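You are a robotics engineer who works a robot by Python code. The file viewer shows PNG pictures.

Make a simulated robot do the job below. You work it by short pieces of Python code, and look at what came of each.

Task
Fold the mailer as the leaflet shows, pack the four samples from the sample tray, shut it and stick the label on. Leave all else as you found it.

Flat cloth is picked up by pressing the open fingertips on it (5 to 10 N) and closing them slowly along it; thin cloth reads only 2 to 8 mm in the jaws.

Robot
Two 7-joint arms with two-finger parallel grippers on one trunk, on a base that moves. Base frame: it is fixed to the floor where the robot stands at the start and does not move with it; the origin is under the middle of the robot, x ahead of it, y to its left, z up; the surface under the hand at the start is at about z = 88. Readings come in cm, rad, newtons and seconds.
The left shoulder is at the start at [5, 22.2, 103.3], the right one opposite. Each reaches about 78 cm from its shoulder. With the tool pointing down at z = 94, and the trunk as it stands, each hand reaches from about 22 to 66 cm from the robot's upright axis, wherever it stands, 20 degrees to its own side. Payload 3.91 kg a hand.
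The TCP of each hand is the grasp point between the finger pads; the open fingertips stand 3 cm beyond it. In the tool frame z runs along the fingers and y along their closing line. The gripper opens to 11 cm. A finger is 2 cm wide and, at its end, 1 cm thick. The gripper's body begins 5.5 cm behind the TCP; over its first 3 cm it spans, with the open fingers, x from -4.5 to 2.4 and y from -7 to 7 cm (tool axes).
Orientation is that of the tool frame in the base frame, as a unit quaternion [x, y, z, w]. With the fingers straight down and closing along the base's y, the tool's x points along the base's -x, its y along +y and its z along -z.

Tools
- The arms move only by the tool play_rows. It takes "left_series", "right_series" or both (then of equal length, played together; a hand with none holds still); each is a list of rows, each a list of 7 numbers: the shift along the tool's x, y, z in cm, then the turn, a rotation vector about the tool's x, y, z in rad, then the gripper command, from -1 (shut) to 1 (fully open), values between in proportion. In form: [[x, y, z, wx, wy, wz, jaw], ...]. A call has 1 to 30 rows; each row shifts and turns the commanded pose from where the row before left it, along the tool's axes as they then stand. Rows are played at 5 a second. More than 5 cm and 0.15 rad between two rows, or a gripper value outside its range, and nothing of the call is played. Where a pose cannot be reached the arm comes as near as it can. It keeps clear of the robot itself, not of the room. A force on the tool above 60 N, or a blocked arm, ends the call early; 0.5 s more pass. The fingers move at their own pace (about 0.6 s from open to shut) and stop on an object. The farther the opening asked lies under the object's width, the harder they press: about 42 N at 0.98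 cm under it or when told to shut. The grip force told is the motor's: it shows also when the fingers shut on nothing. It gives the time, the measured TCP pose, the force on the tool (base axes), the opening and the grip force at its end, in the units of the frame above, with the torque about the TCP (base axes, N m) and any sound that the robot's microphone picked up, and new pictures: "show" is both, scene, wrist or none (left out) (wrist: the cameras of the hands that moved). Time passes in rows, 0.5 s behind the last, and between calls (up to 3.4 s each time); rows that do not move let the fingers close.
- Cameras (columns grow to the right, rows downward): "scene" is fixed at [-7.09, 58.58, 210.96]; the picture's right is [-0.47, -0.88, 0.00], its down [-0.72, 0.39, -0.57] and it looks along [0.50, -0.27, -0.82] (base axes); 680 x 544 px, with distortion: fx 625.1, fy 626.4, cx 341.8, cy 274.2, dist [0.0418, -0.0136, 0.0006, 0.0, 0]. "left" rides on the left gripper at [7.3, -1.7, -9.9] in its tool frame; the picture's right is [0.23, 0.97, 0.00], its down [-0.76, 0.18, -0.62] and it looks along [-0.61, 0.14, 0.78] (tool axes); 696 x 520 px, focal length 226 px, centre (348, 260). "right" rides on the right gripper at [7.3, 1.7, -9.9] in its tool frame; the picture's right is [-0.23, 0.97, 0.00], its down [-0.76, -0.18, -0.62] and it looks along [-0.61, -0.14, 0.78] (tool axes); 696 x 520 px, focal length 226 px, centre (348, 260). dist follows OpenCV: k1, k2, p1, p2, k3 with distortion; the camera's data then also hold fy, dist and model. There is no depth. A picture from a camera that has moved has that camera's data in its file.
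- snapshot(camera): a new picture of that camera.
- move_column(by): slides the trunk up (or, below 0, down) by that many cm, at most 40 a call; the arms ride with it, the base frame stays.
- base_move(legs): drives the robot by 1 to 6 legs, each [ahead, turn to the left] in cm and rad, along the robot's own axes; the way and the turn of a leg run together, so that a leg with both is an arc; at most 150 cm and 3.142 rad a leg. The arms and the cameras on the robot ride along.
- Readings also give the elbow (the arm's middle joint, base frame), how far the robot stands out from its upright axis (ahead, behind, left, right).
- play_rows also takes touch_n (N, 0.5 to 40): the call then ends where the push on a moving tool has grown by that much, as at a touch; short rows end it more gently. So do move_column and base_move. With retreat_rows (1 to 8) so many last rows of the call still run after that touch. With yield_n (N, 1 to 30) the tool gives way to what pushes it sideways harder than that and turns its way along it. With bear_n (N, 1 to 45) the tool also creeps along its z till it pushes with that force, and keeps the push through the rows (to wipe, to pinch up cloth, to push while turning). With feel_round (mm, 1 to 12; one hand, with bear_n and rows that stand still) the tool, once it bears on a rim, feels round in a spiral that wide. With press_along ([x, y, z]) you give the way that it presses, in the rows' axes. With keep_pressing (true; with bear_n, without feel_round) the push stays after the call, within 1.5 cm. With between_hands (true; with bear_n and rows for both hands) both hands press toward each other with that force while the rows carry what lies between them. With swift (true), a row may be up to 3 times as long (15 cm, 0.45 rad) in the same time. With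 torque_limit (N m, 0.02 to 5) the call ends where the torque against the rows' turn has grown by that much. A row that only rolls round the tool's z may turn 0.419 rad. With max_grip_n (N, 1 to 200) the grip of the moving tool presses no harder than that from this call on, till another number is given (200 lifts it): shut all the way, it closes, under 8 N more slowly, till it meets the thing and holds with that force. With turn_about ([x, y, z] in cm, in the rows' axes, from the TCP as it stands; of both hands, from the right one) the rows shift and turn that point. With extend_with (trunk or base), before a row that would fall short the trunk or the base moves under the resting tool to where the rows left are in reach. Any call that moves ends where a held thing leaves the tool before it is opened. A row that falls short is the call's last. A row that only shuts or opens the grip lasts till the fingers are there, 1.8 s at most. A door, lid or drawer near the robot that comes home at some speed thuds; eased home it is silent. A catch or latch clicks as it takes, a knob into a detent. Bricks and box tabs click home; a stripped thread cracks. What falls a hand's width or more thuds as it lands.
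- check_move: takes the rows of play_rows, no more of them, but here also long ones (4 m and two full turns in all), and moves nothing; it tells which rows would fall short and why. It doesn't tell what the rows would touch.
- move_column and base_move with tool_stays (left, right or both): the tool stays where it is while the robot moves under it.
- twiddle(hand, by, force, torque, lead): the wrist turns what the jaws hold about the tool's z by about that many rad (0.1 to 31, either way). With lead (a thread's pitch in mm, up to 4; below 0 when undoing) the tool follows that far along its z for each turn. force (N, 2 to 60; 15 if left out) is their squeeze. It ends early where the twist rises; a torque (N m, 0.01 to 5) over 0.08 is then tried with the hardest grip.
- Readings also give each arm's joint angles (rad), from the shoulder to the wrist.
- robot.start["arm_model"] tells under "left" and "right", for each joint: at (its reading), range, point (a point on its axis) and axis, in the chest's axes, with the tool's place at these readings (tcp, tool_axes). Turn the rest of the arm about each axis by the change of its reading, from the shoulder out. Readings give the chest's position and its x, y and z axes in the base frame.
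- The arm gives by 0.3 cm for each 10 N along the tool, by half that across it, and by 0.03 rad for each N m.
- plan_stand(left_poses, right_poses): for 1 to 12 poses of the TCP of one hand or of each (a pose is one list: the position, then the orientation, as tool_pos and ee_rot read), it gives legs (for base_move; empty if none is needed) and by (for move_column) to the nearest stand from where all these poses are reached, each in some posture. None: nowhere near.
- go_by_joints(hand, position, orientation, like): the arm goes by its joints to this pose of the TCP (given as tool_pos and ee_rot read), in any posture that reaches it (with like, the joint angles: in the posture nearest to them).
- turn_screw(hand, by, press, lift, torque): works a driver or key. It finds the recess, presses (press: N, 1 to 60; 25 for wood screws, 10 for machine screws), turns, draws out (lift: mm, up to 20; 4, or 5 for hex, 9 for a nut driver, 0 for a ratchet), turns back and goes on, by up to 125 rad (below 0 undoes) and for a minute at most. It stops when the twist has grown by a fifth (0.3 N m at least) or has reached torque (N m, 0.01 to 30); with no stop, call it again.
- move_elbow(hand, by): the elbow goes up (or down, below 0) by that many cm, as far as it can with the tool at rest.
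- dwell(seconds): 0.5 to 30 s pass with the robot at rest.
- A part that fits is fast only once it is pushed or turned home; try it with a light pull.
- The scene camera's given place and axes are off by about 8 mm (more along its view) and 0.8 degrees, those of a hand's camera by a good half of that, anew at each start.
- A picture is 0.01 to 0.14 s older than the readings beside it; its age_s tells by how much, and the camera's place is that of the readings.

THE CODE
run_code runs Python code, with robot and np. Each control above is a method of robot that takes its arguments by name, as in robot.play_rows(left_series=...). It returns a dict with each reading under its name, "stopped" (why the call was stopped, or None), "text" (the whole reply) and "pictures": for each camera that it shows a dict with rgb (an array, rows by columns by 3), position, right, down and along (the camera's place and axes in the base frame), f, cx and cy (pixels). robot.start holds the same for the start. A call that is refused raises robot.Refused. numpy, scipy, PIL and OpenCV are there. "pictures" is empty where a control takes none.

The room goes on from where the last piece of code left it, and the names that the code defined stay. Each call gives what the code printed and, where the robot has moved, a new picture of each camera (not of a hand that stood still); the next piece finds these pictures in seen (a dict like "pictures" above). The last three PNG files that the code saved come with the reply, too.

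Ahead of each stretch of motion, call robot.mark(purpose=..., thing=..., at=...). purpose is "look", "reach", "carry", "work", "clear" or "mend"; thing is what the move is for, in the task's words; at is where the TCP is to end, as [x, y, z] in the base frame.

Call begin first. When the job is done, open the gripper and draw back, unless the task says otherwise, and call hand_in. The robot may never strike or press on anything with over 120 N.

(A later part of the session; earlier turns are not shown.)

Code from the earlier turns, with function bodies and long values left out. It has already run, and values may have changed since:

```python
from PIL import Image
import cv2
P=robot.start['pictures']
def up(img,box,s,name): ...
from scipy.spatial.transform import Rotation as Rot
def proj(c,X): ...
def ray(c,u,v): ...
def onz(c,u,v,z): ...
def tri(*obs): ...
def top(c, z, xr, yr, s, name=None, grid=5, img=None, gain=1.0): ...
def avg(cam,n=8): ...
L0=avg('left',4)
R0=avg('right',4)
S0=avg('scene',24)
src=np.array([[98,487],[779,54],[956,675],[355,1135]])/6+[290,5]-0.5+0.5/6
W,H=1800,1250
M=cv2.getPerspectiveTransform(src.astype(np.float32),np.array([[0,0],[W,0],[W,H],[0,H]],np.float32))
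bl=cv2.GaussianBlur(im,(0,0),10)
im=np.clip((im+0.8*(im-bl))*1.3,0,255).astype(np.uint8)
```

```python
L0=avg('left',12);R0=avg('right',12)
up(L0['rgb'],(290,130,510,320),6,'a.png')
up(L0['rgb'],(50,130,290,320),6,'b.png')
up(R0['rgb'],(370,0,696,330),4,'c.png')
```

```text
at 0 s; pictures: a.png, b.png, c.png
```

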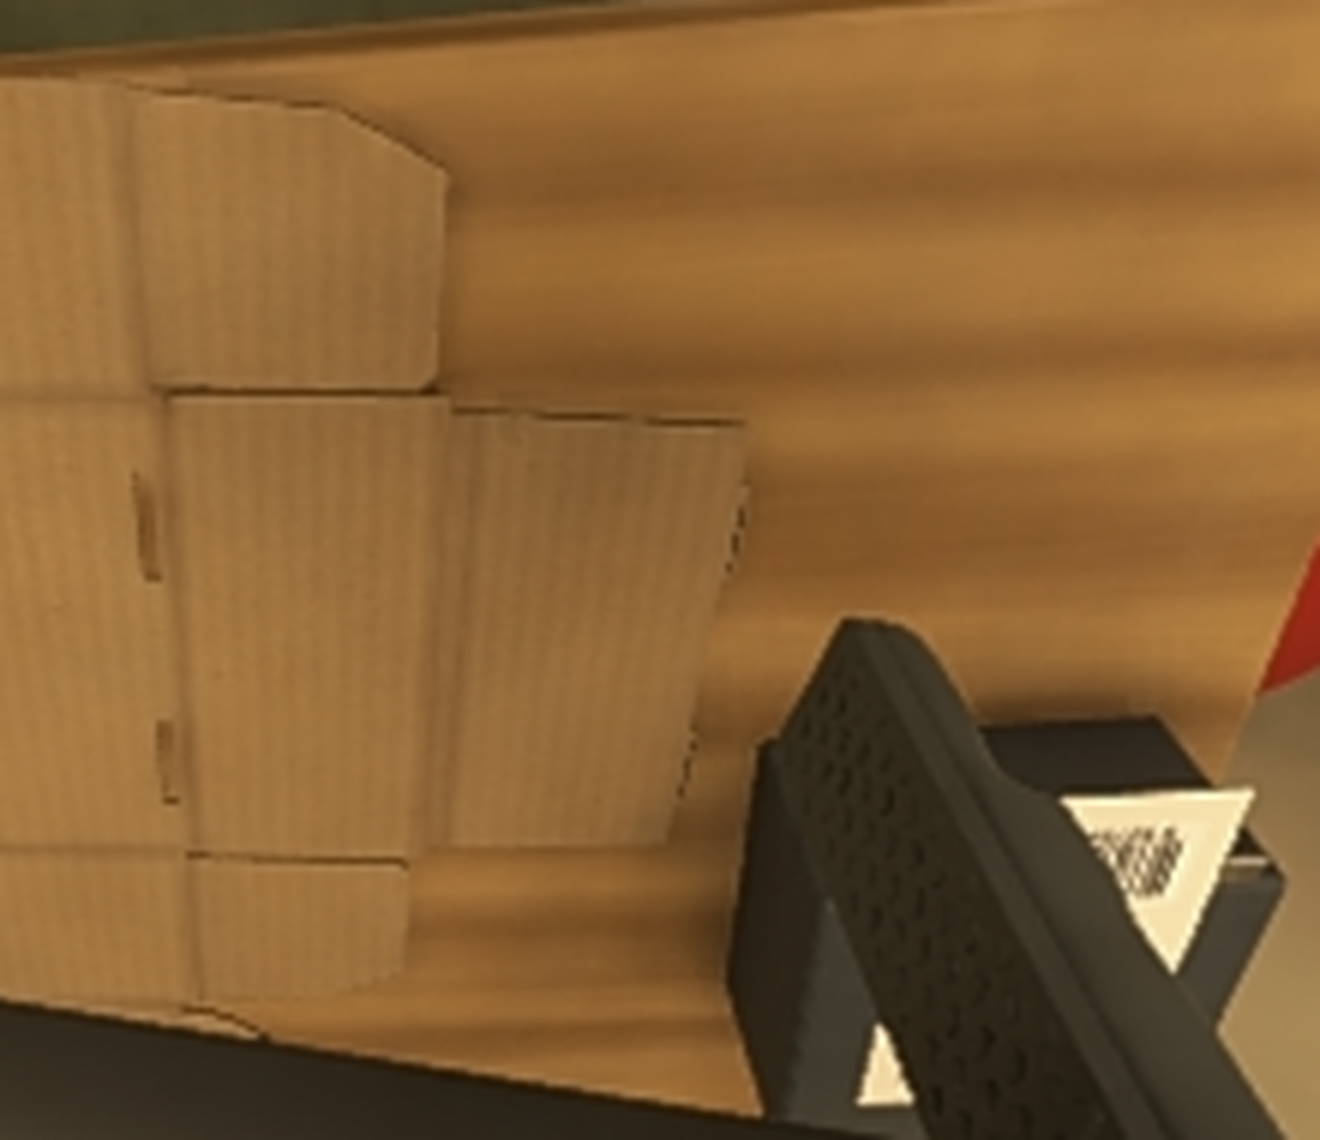

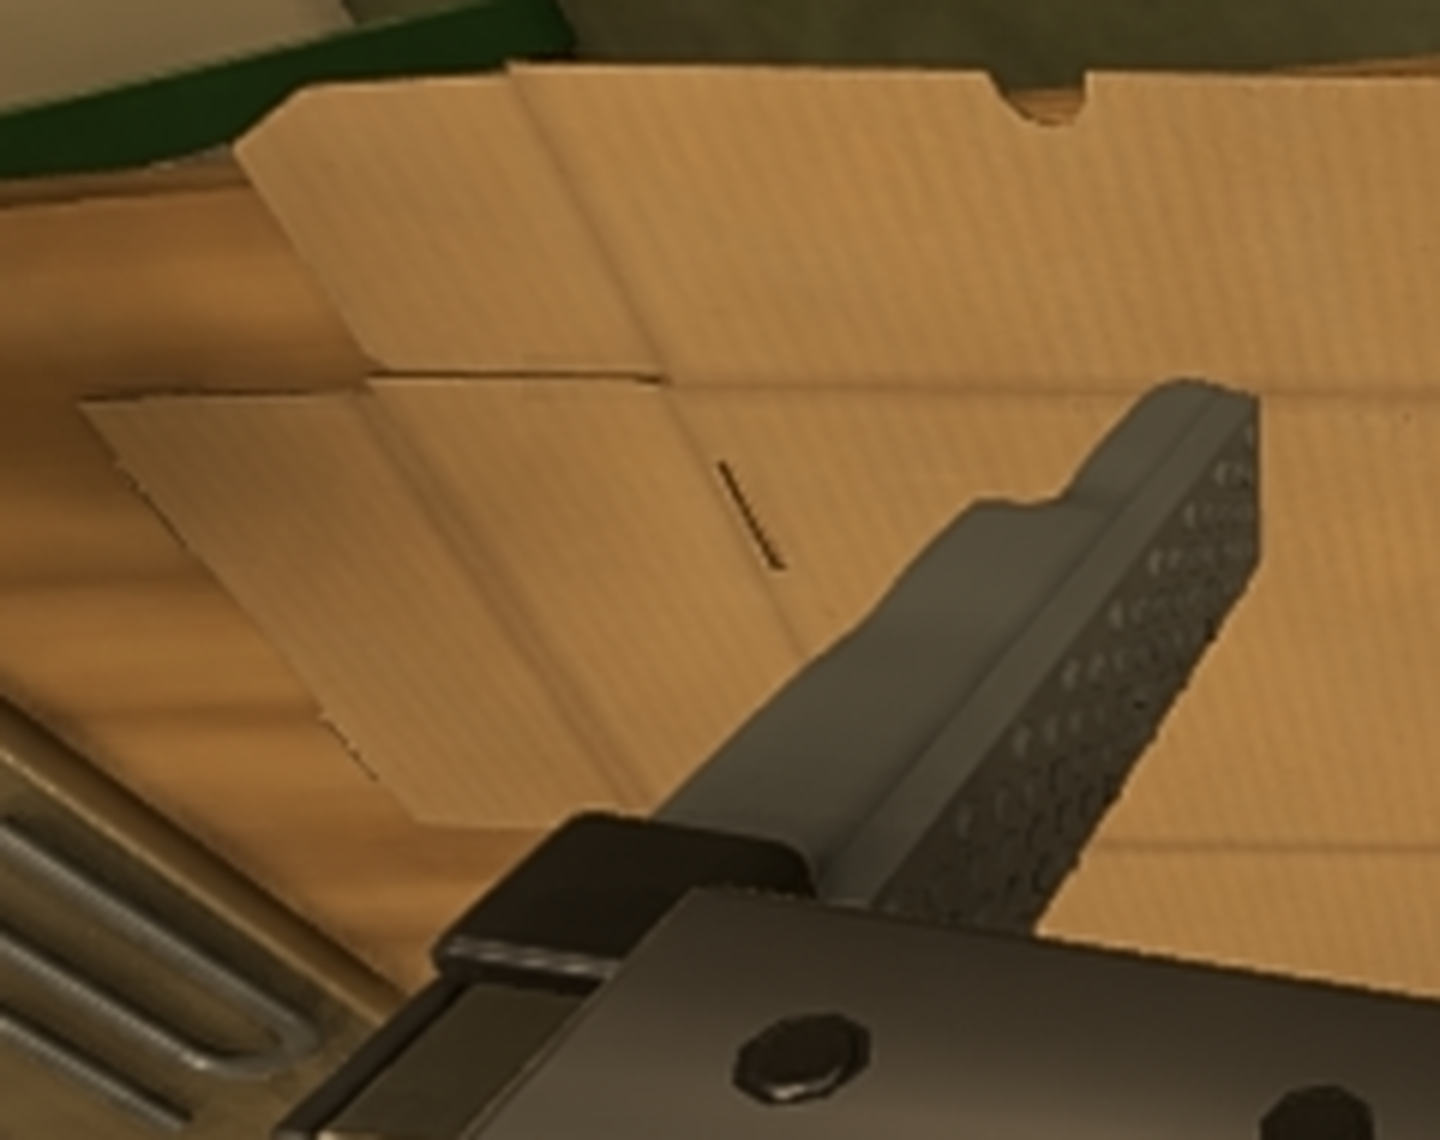

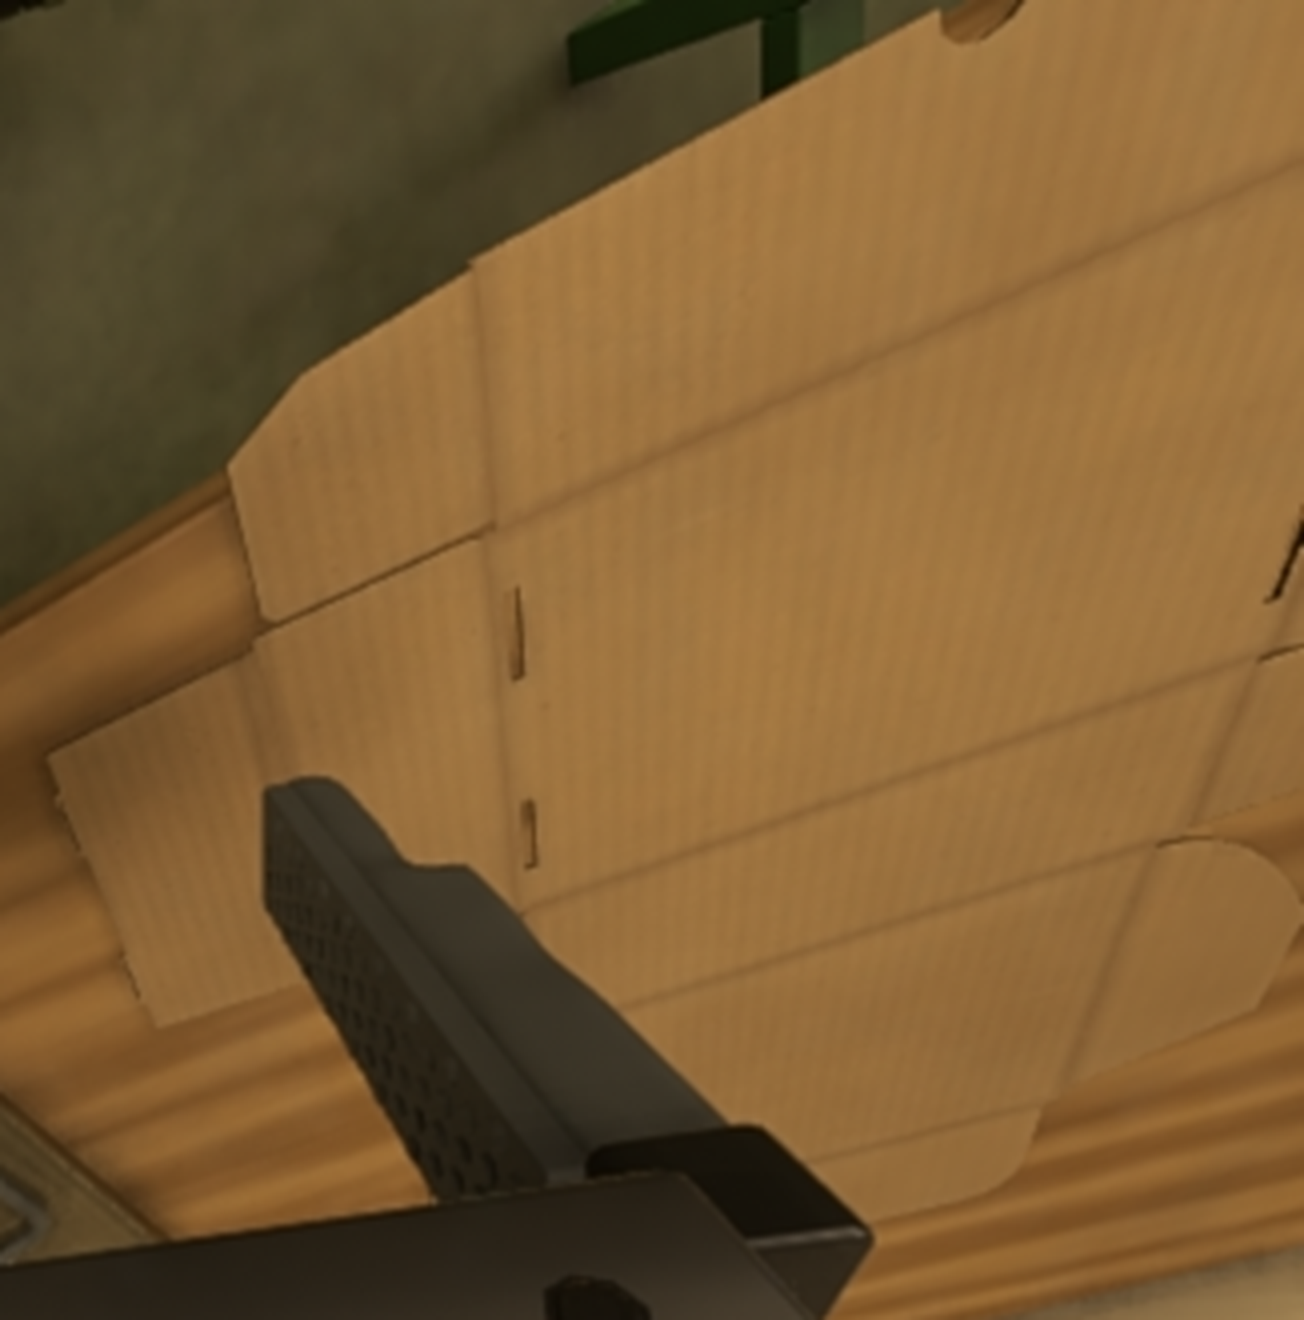

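```python
from scipy.optimize import least_squares
def pa(x,y): return ('L',290+x/6,130+y/6)
def pb(x,y): return ('L',50+x/6,130+y/6)
def pc(x,y): return ('R',370+x/4,y/4)
def ps(x,y): return ('S',160+x/4,230+y/4)
F={
'earFR1':[pb(303,88),pc(302,374),ps(1018,570)],
'earFR2':[pb(236,148),pc(228,467),ps(1031,524)],
'frontTR':[pb(508,63),pc(470,262),ps(961,630)],
'notchR':[pb(987,72),pc(941,10),ps(815,749)],
'innRF':[pb(79,403),pc(48,760),ps(1057,373)],
'innRB':[pb(418,822),pc(158,1027),ps(891,217)],
'outRF':[pb(368,380),pc(254,637),ps(966,464)],
'baseFR':[pb(668,381),pc(493,526),ps(872,537)],
'sR1f':[pb(722,462),pc(515,588),ps(838,511)],
'sR1b':[pb(780,568),pc(517,680),ps(802,475)],
'sR2f':[pc(528,800),ps(742,415)],
'sR2b':[pc(531,867),ps(706,378)],
'baseBL':[pa(190,855),pc(1260,658),ps(355,592)],
'sL2b':[pa(170,802),pc(1272,601)],
'wingL0':[pa(182,1010),pc(1157,847),ps(295,489)],
'wingL1':[pc(1256,1006),ps(80,411)],
'tuckL0':[pc(1040,1108),ps(150,318)],
'innLF':[pa(746,424),ps(287,986)],
'innLB':[pa(668,843),ps(125,778)],
'earBL':[pa(408,865),ps(247,665)],
}
C0={'L':L0,'R':R0,'S':S0}
def adj(c,p):
    c=dict(c); R=Rot.from_rotvec(p[3:6]).as_matrix(); c['position']=np.asarray(c['position'])+p[:3]
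    for k in('right','down','along'): c[k]=R@np.asarray(c[k])
    return c
names=list(F)
X0=np.array([tri(*[(C0[k],u,v) for k,u,v in F[n]])[0] for n in names])
flat=['baseFR','sR1f','sR1b','sR2f','sR2b','baseBL','sL2b']
def res(p):
    cs={k:adj(C0[k],p[6*i:6*i+6]) for i,k in enumerate('LRS')}
    X=p[18:].reshape(-1,3); r=[]
    for n,x in zip(names,X):
        for k,u,v in F[n]: r+=list((proj(cs[k],x)-[u,v])/0.4)
    for i,k in enumerate('LRS'):
        s=(0.6,0.010) if k=='S' else (0.3,0.006)
        r+=list(p[6*i:6*i+3]/s[0])+list(p[6*i+3:6*i+6]/s[1])
    zf=[X[names.index(n),2] for n in flat]; r+=list((zf-np.mean(zf))/0.03)
    return np.array(r)
so=least_squares(res,np.r_[np.zeros(18),X0.ravel()])
np.set_printoptions(precision=2,suppress=True,linewidth=160)
print(so.cost); print(so.x[:18].reshape(3,6)*[1,1,1,57.3,57.3,57.3])
for n,x,x0 in zip(names,so.x[18:].reshape(-1,3),X0): print(n,x,x0)
CA={k:adj(C0[k],so.x[6*i:6*i+6]) for i,k in enumerate('LRS')}
```

```text
48.67395417123103
[[-0.01 -0.31  0.46 -0.26 -0.02 -0.07]
 [ 0.28  0.31 -0.47 -0.18  0.38 -0.31]
 [-1.06  0.    0.05 -0.66  0.18 -0.08]]
earFR1 [36.74 15.07 89.09] [37.29 15.75 88.37]
earFR2 [38.56 12.98 89.04] [39.22 13.6  88.22]
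frontTR [35.27 19.47 88.92] [35.75 20.26 88.34]
notchR [33.04 29.62 89.1 ] [33.42 30.52 88.84]
innRF [46.17  6.43 89.13] [47.11  6.82 87.92]
innRB [59.46  9.47 89.24] [60.88  9.86 88.  ]
outRF [43.72 13.79 89.04] [44.49 14.47 88.04]
baseFR [42.08 20.99 89.14] [42.74 21.77 88.38]
sR1f [44.1  21.86 89.18] [44.81 22.66 88.53]
sR1b [47.17 22.48 89.15] [47.96 23.28 88.32]
sR2f [51.9  23.59 89.16] [53.49 24.83 87.74]
sR2b [54.91 24.22 89.16] [56.65 25.5  87.72]
baseBL [52.18 46.68 89.14] [52.91 47.83 88.7 ]
sL2b [50.09 45.75 89.18] [49.87 46.18 89.34]
wingL0 [59.41 47.36 89.17] [60.28 48.51 88.75]
wingL1 [69.24 55.93 89.27] [70.4  57.53 89.3 ]
tuckL0 [73.9  50.19 88.97] [75.19 51.8  88.84]
innLF [34.67 57.97 89.06] [36.32 59.46 86.31]
innLB [48.22 61.17 89.15] [50.9  62.98 85.84]
earBL [51.07 53.46 89.07] [54.62 54.91 84.66]
at 0 s; pictures: none, as the robot has not moved
```

```python
st=robot.start
Rl=Rot.from_quat(st['left_ee_rot']).as_matrix(); pl=np.array(st['left_tool_pos'])
def tool_pt(c,u,v,R,p,x=1.0):
    d=R.T@ray(c,u,v); o=R.T@(np.asarray(c['position'])-p); return o+d*(x-o[0])/d[0]
for q in [(1257,397),(1225,390),(1170,383),(1140,405),(1062,498),(975,502),(855,630),(810,660),(650,822),(870,905),(578,815),(800,850),(435,945),(690,890),(275,1135)]:
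    _,u,v=pb(*q); print(q,tool_pt(L0,u,v,Rl,pl))
_,u,v=pb(1260,555); print('far tip',tool_pt(L0,u,v,Rl,pl,-1))
for q in [(845,620),(895,625),(925,650),(990,755),(1050,795),(1125,905),(1290,1135)]:
    _,u,v=pa(*q); print(q,tool_pt(L0,u,v,Rl,pl))
# table corners / legs
print('table FL',onz(CA['L'],549,121,88.9),'FR',onz(CA['R'],133,305,88.9), onz(CA['S'],582,197,88.9),'BL',onz(CA['S'],9,350,88.9))
print('edge',[onz(CA['L'],u,v,88.9) for u,v in [(450,128),(330,139),(60,163)]])
print('right foot',onz(CA['S'],490,352,0),onz(CA['R'],274,180,0),'left foot',onz(CA['L'],392,106,0))
print('wheels',onz(CA['R'],268,35,3),onz(CA['R'],368,5,3),onz(CA['L'],222,25,3))
```

```text
(1257, 397) [ 1.   -5.51  2.7 ]
(1225, 390) [ 1.   -5.81  2.71]
(1170, 383) [ 1.   -6.3   2.61]
(1140, 405) [ 1.   -6.37  2.06]
(1062, 498) [ 1.   -6.33  0.22]
(975, 502) [ 1.   -6.87 -0.09]
(855, 630) [ 1.   -6.82 -1.96]
(810, 660) [ 1.   -6.9  -2.36]
(650, 822) [ 1.   -6.88 -4.02]
(870, 905) [ 1.   -5.53 -4.38]
(578, 815) [ 1.   -7.24 -4.05]
(800, 850) [ 1.   -6.07 -4.05]
(435, 945) [ 1.   -7.25 -5.08]
(690, 890) [ 1.   -6.41 -4.47]
(275, 1135) [ 1.   -7.09 -6.21]
far tip [-1.   -5.6   3.03]
(845, 620) [1.   5.29 2.57]
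(895, 625) [1.   5.93 2.7 ]
(925, 650) [1.   6.13 2.28]
(990, 755) [1.   6.16 0.45]
(1050, 795) [ 1.    6.58 -0.04]
(1125, 905) [ 1.    6.64 -1.51]
(1290, 1135) [ 1.    6.8  -3.86]
table FL [21.32 69.9  88.9 ] FR [ 59.38 -49.71  88.9 ] [ 59.08 -50.73  88.9 ] BL [82.94 89.64 88.9 ]
edge [array([24.74, 58.48, 88.9 ]), array([29.35, 44.09, 88.9 ]), array([40.69,  8.43, 88.9 ])]
right foot [ 63.3  -46.79   0.  ] [ 64.   -43.87   0.  ] left foot [27.66 65.69  0.  ]
wheels [ 12.78 -21.75   3.  ] [13.98 15.93  3.  ] [18.32 -3.98  3.  ]
at 0 s; pictures: none, as the robot has not moved
```

```python
print('casters',onz(L0,572,155,3),onz(L0,546,210,3))
for z in (40,60,80,95): print(z,onz(L0,592,137,z),onz(L0,696,130,z),onz(L0,696,350,z))
print('cab bottom',onz(L0,542,230,8),onz(L0,592,137,8))
AM=st['arm_model']
def fk(h,q):
    m=AM[h]; R=np.eye(3); t=np.zeros(3); pts=[];axs=[]
    for i in range(7):
        a=np.array(m['axis'][i]); a=a/np.linalg.norm(a); p=np.array(m['point'][i])
        pts.append(R@p+t); axs.append(R@a)
        Ri=Rot.from_rotvec(a*(q[i]-m['at'][i])).as_matrix()
        t=R@(p-Ri@p)+t; R=R@Ri
    return R@np.array(m['tcp'])+t, R@np.array(m['tool_axes']).T, np.array(pts), np.array(axs)
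def ik(h,p,R,q0,it=150):
    m=AM[h]; lo,hi=np.array(m['range']).T; q=np.array(q0,float); mid=(lo+hi)/2
    for k in range(it):
        pc_,Rc,pts,axs=fk(h,q)
        e=np.r_[(p-pc_)/20,Rot.from_matrix(R@Rc.T).as_rotvec()]
        J=np.vstack([np.cross(axs,pc_-pts).T/20,axs.T])
        Jp=J.T@np.linalg.inv(J@J.T+1e-3*np.eye(6))
        x=(q-mid)/(hi-lo)*2
        dq=Jp@e+(np.eye(7)-Jp@J)@(-0.15*x**5)
        n=np.abs(dq).max(); dq*=min(1,0.3/n) if n>0 else 1
        q=np.clip(q+dq,lo,hi)
        if n<2e-4: break
    return q,np.linalg.norm(e[:3])*20,np.linalg.norm(e[3:]),np.minimum(q-lo,hi-q).min(),pts
def frame(z,xh):
    z=np.array(z,float); z/=np.linalg.norm(z); x=np.array(xh,float); x-=z*(x@z); x/=np.linalg.norm(x)
    return np.column_stack([x,np.cross(z,x),z])
def dirv(el,az): # el below level, az to the left of +u, degrees
    el,az=np.radians([el,az]); return np.array([np.cos(el)*np.cos(az),np.cos(el)*np.sin(az),-np.sin(el)])
def test(h,tip,R,D,zs,v0=0):
    p=np.array(tip,float)-3*R[:,2]+[D,-v0,89-zs]
    q,ep,er,mg,pts=ik(h,p,R,AM[h]['at'])
    print(h,tip,'D',D,'zs',zs,'err %.1f %.2f margin %.2f'%(ep,er,mg),q,'elbow',pts[3],'wrist',pts[5])
for h in('left','right'):
    _,_,pts,_=fk(h,AM[h]['at']); print(np.linalg.norm(pts[3]-pts[1]),np.linalg.norm(pts[5]-pts[3]))
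    q=np.array(AM[h]['at']); q[3]=0.035; _,_,pts,_=fk(h,q); print('max',np.linalg.norm(pts[5]-pts[1]))
for D in(41,46):
  for zs in(108,116):
    for el,az in((55,0),(55,35),(45,50)):
        test('right',(-13.8,-9,-0.8),frame(dirv(el,az),(0,0,1)),D,zs)
        test('right',(-13.8,-9,-0.8),frame(dirv(el,az),(0,0,-1)),D,zs)
    test('right',(32.5,-11.3,0),frame(dirv(60,0),(0,0,-1)),D,zs)
```

```text
casters [ 26.3  158.07   3.  ] [ 53.91 167.89   3.  ]
40 [ 19.34 124.48  40.  ] [ 10.34 154.47  40.  ] [108.2  305.11  40.  ]
60 [ 20.24 104.93  60.  ] [ 13.47 127.51  60.  ] [ 87.11 240.88  60.  ]
80 [21.14 85.38 80.  ] [ 16.6  100.54  80.  ] [ 66.03 176.64  80.  ]
95 [21.82 70.72 95.  ] [18.94 80.31 95.  ] [ 50.22 128.46  95.  ]
cab bottom [ 63.81 170.     8.  ] [ 17.91 155.75   8.  ]
29.82513369626363 28.867800401138982
max 58.61734126959512
29.832167202534915 28.86029452379168
max 58.61742803343634
right (-13.8, -9, -0.8) D 41 zs 108 err 8.2 0.22 margin 0.00 [ 2.97 -0.37 -2.23  2.51 -2.24  0.43 -3.  ] elbow [ 10.94 -10.02  26.57] wrist [17.69 -4.38 -0.92]
right (-13.8, -9, -0.8) D 41 zs 108 err 6.8 0.21 margin 0.00 [ 2.09  0.26 -1.98  2.51 -2.    1.48 -0.64] elbow [ 30.75 -28.15  13.85] wrist [19.67 -5.97 -0.93]
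right (-13.8, -9, -0.8) D 41 zs 108 err 12.6 0.36 margin 0.00 [ 1.44  1.02 -1.59  2.51 -2.29  1.41  1.28] elbow [ 22.16 -46.52  -2.23] wrist [ 26.27 -17.97  -3.11]
right (-13.8, -9, -0.8) D 41 zs 108 err 12.8 0.36 margin 0.00 [ 1.52  1.02 -1.66  2.51 -2.29  1.38 -1.84] elbow [ 22.19 -46.57  -1.09] wrist [ 26.32 -18.07  -2.9 ]
right (-13.8, -9, -0.8) D 41 zs 108 err 16.7 0.39 margin 0.00 [ 0.84  1.47 -1.18  2.51 -2.4   0.92  0.73] elbow [  9.22 -51.63  -2.73] wrist [ 24.91 -27.82  -7.23]
right (-13.8, -9, -0.8) D 41 zs 108 err 16.8 0.39 margin 0.00 [ 0.97  1.47 -1.31  2.51 -2.4   0.91 -2.4 ] elbow [  9.31 -51.65  -2.3 ] wrist [ 24.93 -27.87  -7.14]
right (32.5, -11.3, 0) D 41 zs 108 err 0.0 0.00 margin 0.25 [ 1.58 -0.04 -1.61  0.3  -1.72  1.07 -2.75] elbow [ 34.67 -19.07   0.12] wrist [ 62.46 -11.31   0.04]
right (-13.8, -9, -0.8) D 41 zs 116 err 5.0 0.18 margin 0.00 [ 2.36 -0.4  -2.43  2.51 -2.37  1.02 -3.  ] elbow [25.1  -9.39 17.93] wrist [17.21 -6.84 -9.72]
right (-13.8, -9, -0.8) D 41 zs 116 err 3.6 0.11 margin 0.00 [ 1.8   0.11 -2.27  2.51 -2.39  1.58 -0.49] elbow [ 34.29 -23.97   5.4 ] wrist [ 17.04  -7.42 -10.77]
right (-13.8, -9, -0.8) D 41 zs 116 err 8.2 0.22 margin 0.00 [ 0.91  0.97 -1.6   2.51 -2.8   1.41  1.13] elbow [ 19.54 -45.66 -11.37] wrist [ 21.45 -16.94 -13.48]
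right (-13.8, -9, -0.8) D 41 zs 116 err 8.3 0.22 margin 0.00 [ 1.05  0.97 -1.73  2.51 -2.8   1.38 -1.93] elbow [ 20.96 -45.57  -9.5 ] wrist [ 21.6  -16.97 -13.31]
right (-13.8, -9, -0.8) D 41 zs 116 err 7.5 0.18 margin 0.00 [-0.28  0.88 -0.45  2.51 -2.65  1.1   0.16] elbow [  1.3  -44.71 -19.25] wrist [ 19.5  -22.49 -16.43]
right (-13.8, -9, -0.8) D 41 zs 116 err 7.9 0.18 margin 0.00 [ 0.38  1.22 -1.16  2.51 -2.83  0.91 -2.47] elbow [ 10.19 -49.55 -10.77] wrist [ 20.23 -22.96 -15.74]
right (32.5, -11.3, 0) D 41 zs 116 err 0.4 0.00 margin 0.14 [ 1.44 -0.1  -1.62  0.18 -1.73  0.92 -2.8 ] elbow [ 34.07 -16.94  -4.12] wrist [ 62.11 -11.39  -8.11]
right (-13.8, -9, -0.8) D 46 zs 108 err 4.0 0.09 margin 0.00 [ 2.96 -0.4  -2.47  2.51 -2.48  0.37 -3.  ] elbow [11.35 -9.44 26.2 ] wrist [21.14 -7.42 -0.87]
right (-13.8, -9, -0.8) D 46 zs 108 err 2.6 0.08 margin 0.00 [ 1.97  0.42 -1.97  2.51 -2.09  1.49 -0.91] elbow [ 30.97 -32.79  10.18] wrist [21.71 -8.14 -1.62]
right (-13.8, -9, -0.8) D 46 zs 108 err 5.4 0.15 margin 0.00 [ 1.43  0.96 -1.54  2.51 -2.23  1.33  1.15] elbow [ 23.6  -45.4   -2.52] wrist [ 26.07 -16.65  -2.25]
right (-13.8, -9, -0.8) D 46 zs 108 err 5.6 0.15 margin 0.00 [ 1.53  0.96 -1.64  2.51 -2.23  1.29 -1.95] elbow [ 23.74 -45.42  -0.85] wrist [ 26.09 -16.68  -2.15]
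right (-13.8, -9, -0.8) D 46 zs 108 err 6.5 0.16 margin 0.00 [ 0.89  1.2  -1.11  2.51 -2.28  1.03  0.63] elbow [ 15.28 -49.28  -7.21] wrist [ 26.19 -22.62  -5.56]
right (-13.8, -9, -0.8) D 46 zs 108 err 6.8 0.16 margin 0.00 [ 1.26  1.23 -1.5   2.51 -2.31  0.92 -2.41] elbow [ 16.18 -49.66  -3.43] wrist [ 26.26 -22.68  -5.29]
right (32.5, -11.3, 0) D 46 zs 108 err 5.2 0.02 margin 0.29 [ 1.56  0.02 -1.7   0.4  -1.65  1.01 -2.71] elbow [ 34.29 -16.64  -1.07] wrist [ 62.81 -12.37  -2.03]
right (-13.8, -9, -0.8) D 46 zs 116 err 0.6 0.10 margin 0.00 [ 2.42 -0.4  -2.57  2.51 -2.5   0.81 -3.  ] elbow [24.03 -9.59 19.19] wrist [19.78 -8.89 -9.35]
right (-13.8, -9, -0.8) D 46 zs 116 err 0.0 0.00 margin 0.00 [ 1.68  0.37 -2.15  2.51 -2.45  1.56 -0.85] elbow [ 33.29 -31.47   2.06] wrist [19.58 -9.   -9.78]
right (-13.8, -9, -0.8) D 46 zs 116 err 2.2 0.06 margin 0.00 [ 0.93  0.94 -1.45  2.51 -2.63  1.32  1.02] elbow [ 20.51 -45.07 -11.27] wrist [ 23.25 -16.35 -10.62]
right (-13.8, -9, -0.8) D 46 zs 116 err 2.2 0.06 margin 0.00 [ 1.11  0.94 -1.64  2.51 -2.63  1.26 -2.03] elbow [ 22.06 -45.14  -8.58] wrist [ 23.28 -16.37 -10.57]
right (-13.8, -9, -0.8) D 46 zs 116 err 1.2 0.03 margin 0.00 [ 0.09  0.93 -0.63  2.51 -2.52  1.07  0.25] elbow [  8.26 -45.42 -18.47] wrist [ 22.75 -21.12 -12.8 ]
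right (-13.8, -9, -0.8) D 46 zs 116 err 1.2 0.03 margin 0.00 [ 0.76  1.16 -1.37  2.51 -2.66  0.85 -2.46] elbow [ 14.77 -48.71  -9.65] wrist [ 22.82 -21.16 -12.71]
right (32.5, -11.3, 0) D 46 zs 116 err 7.0 0.03 margin 0.00 [ 1.39 -0.15 -1.67  0.03 -1.61  0.91 -2.9 ] elbow [ 34.35 -20.21  -4.94] wrist [ 61.67 -12.69 -10.43]
at 0 s; pictures: none, as the robot has not moved
```

```python
def show(r,hs=('left','right')):
    print('t',r['time_s'],'stopped',r['stopped'],'| base',r.get('robot x, y, heading'),'chest',r.get('chest position'))
    for h in hs: print(' ',h,r[h+'_tool_pos'],r[h+'_ee_rot'],'F',r[h+'_contact_force'],'gap',r[h+'_finger_gap'],'g',r[h+'_gripper_force'],'q',r[h+'_joint angles'])
robot.mark(purpose='reach',thing='mailer blank',at=[21.0,76.0,128.0])
r=robot.base_move(legs=[[0,1.528],[23.9,0],[0,-1.309]]); show(r)
r=robot.move_column(by=17); show(r); print(r['text'])
LAST=r
```

```text
t 8.7 stopped None | base [1.74, 23.83, 0.199] chest [1.29, 23.79, 103.19]
  left [21.78, 76.02, 110.97] [-0.101, 0.995, 0.0, 0.0] F [0.4, 0.1, 0.9] gap 11.01 g 0.0 q [0.202, 2.1, 0.182, 1.559, 2.122, -1.936, 0.087]
  right [40.36, 34.31, 111.55] [-0.101, 0.995, 0.0, 0.0] F [-0.1, 0.6, 0.3] gap 10.97 g 0.1 q [2.054, 0.044, -1.286, 1.173, -1.203, 2.009, -1.859]
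t 11.4 stopped None | base [1.74, 23.83, 0.199] chest [1.39, 23.82, 120.2]
  left [21.73, 76.26, 127.86] [-0.101, 0.995, 0.0, 0.001] F [-1.0, -0.5, -0.2] gap 11.01 g 0.1 q [0.202, 2.1, 0.185, 1.557, 2.122, -1.937, 0.087]
  right [40.38, 34.44, 128.55] [-0.101, 0.995, 0.0, 0.0] F [-0.5, 0.7, 0.1] gap 10.97 g 0.1 q [2.058, 0.04, -1.288, 1.166, -1.203, 2.011, -1.862]
time_s: 11.4
left_tool_pos: [21.73, 76.26, 127.86]
left_ee_rot: [-0.101, 0.995, 0.0, 0.001]
left_contact_force: [-1.0, -0.5, -0.2]
left_ft_torque: [0.0, 0.02, -0.01]
left_finger_gap: 11.01
left_gripper_force: 0.1
left_joint angles: [0.202, 2.1, 0.185, 1.557, 2.122, -1.937, 0.087]
left_elbow: [-4.42, 71.39, 135.69]
right_tool_pos: [40.38, 34.44, 128.55]
right_ee_rot: [-0.101, 0.995, 0.0, 0.0]
right_contact_force: [-0.5, 0.7, 0.1]
right_ft_torque: [-0.01, -0.02, 0.01]
right_finger_gap: 10.97
right_gripper_force: 0.1
right_joint angles: [2.058, 0.04, -1.288, 1.166, -1.203, 2.011, -1.862]
right_elbow: [36.04, 8.88, 134.48]
trunk travel left (down, up): [-44.5, 3.7]
robot x, y, heading: [1.74, 23.83, 0.199]
stands out: [44.8, 29.3, 54.1, 29.3]
chest position: [1.39, 23.82, 120.2]
chest axes: [[0.9797, 0.2007, -0.0001], [-0.2007, 0.9797, 0.0], [0.0, 0.0001, 1.0]]
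at 11 s; pictures: scene, right, left
```

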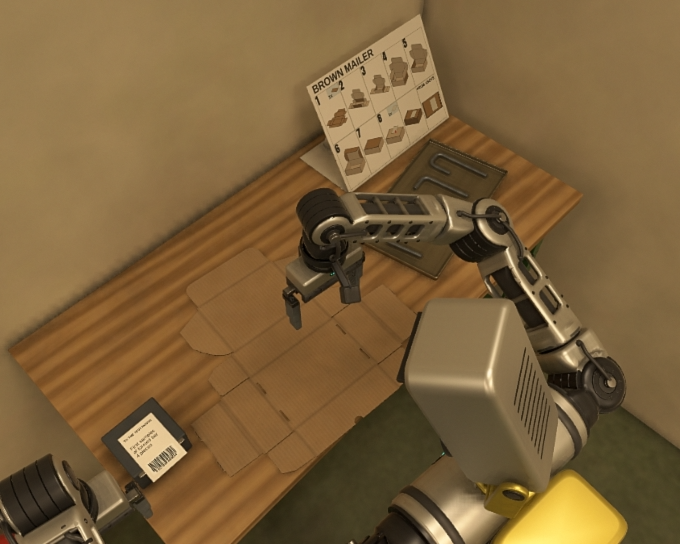

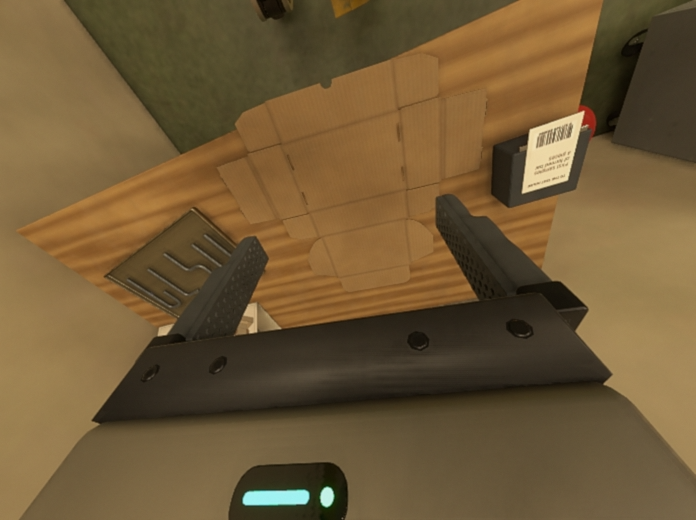

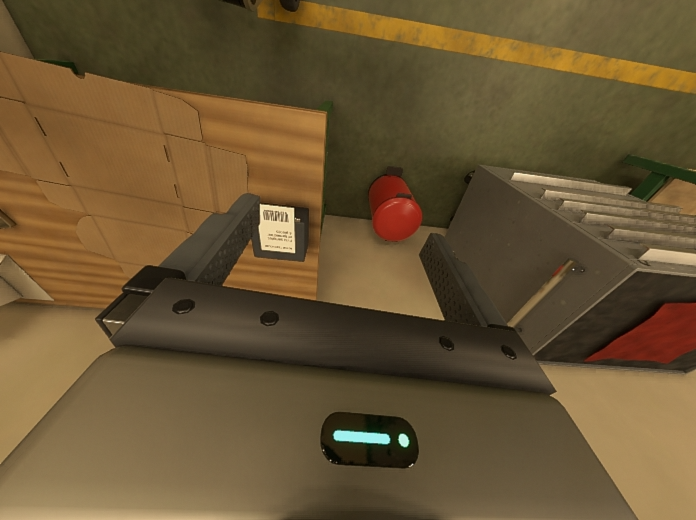

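```python
S1=avg('scene',8);L1=avg('left',8);R1=avg('right',8); st1=LAST
up(R1['rgb'],(205,45,500,300),5,'a.png')
up(L1['rgb'],(0,45,320,290),5,'b.png')
up(S1['rgb'],(170,235,430,485),5,'c.png')
```

```text
at 11 s; pictures: a.png, b.png, c.png
```

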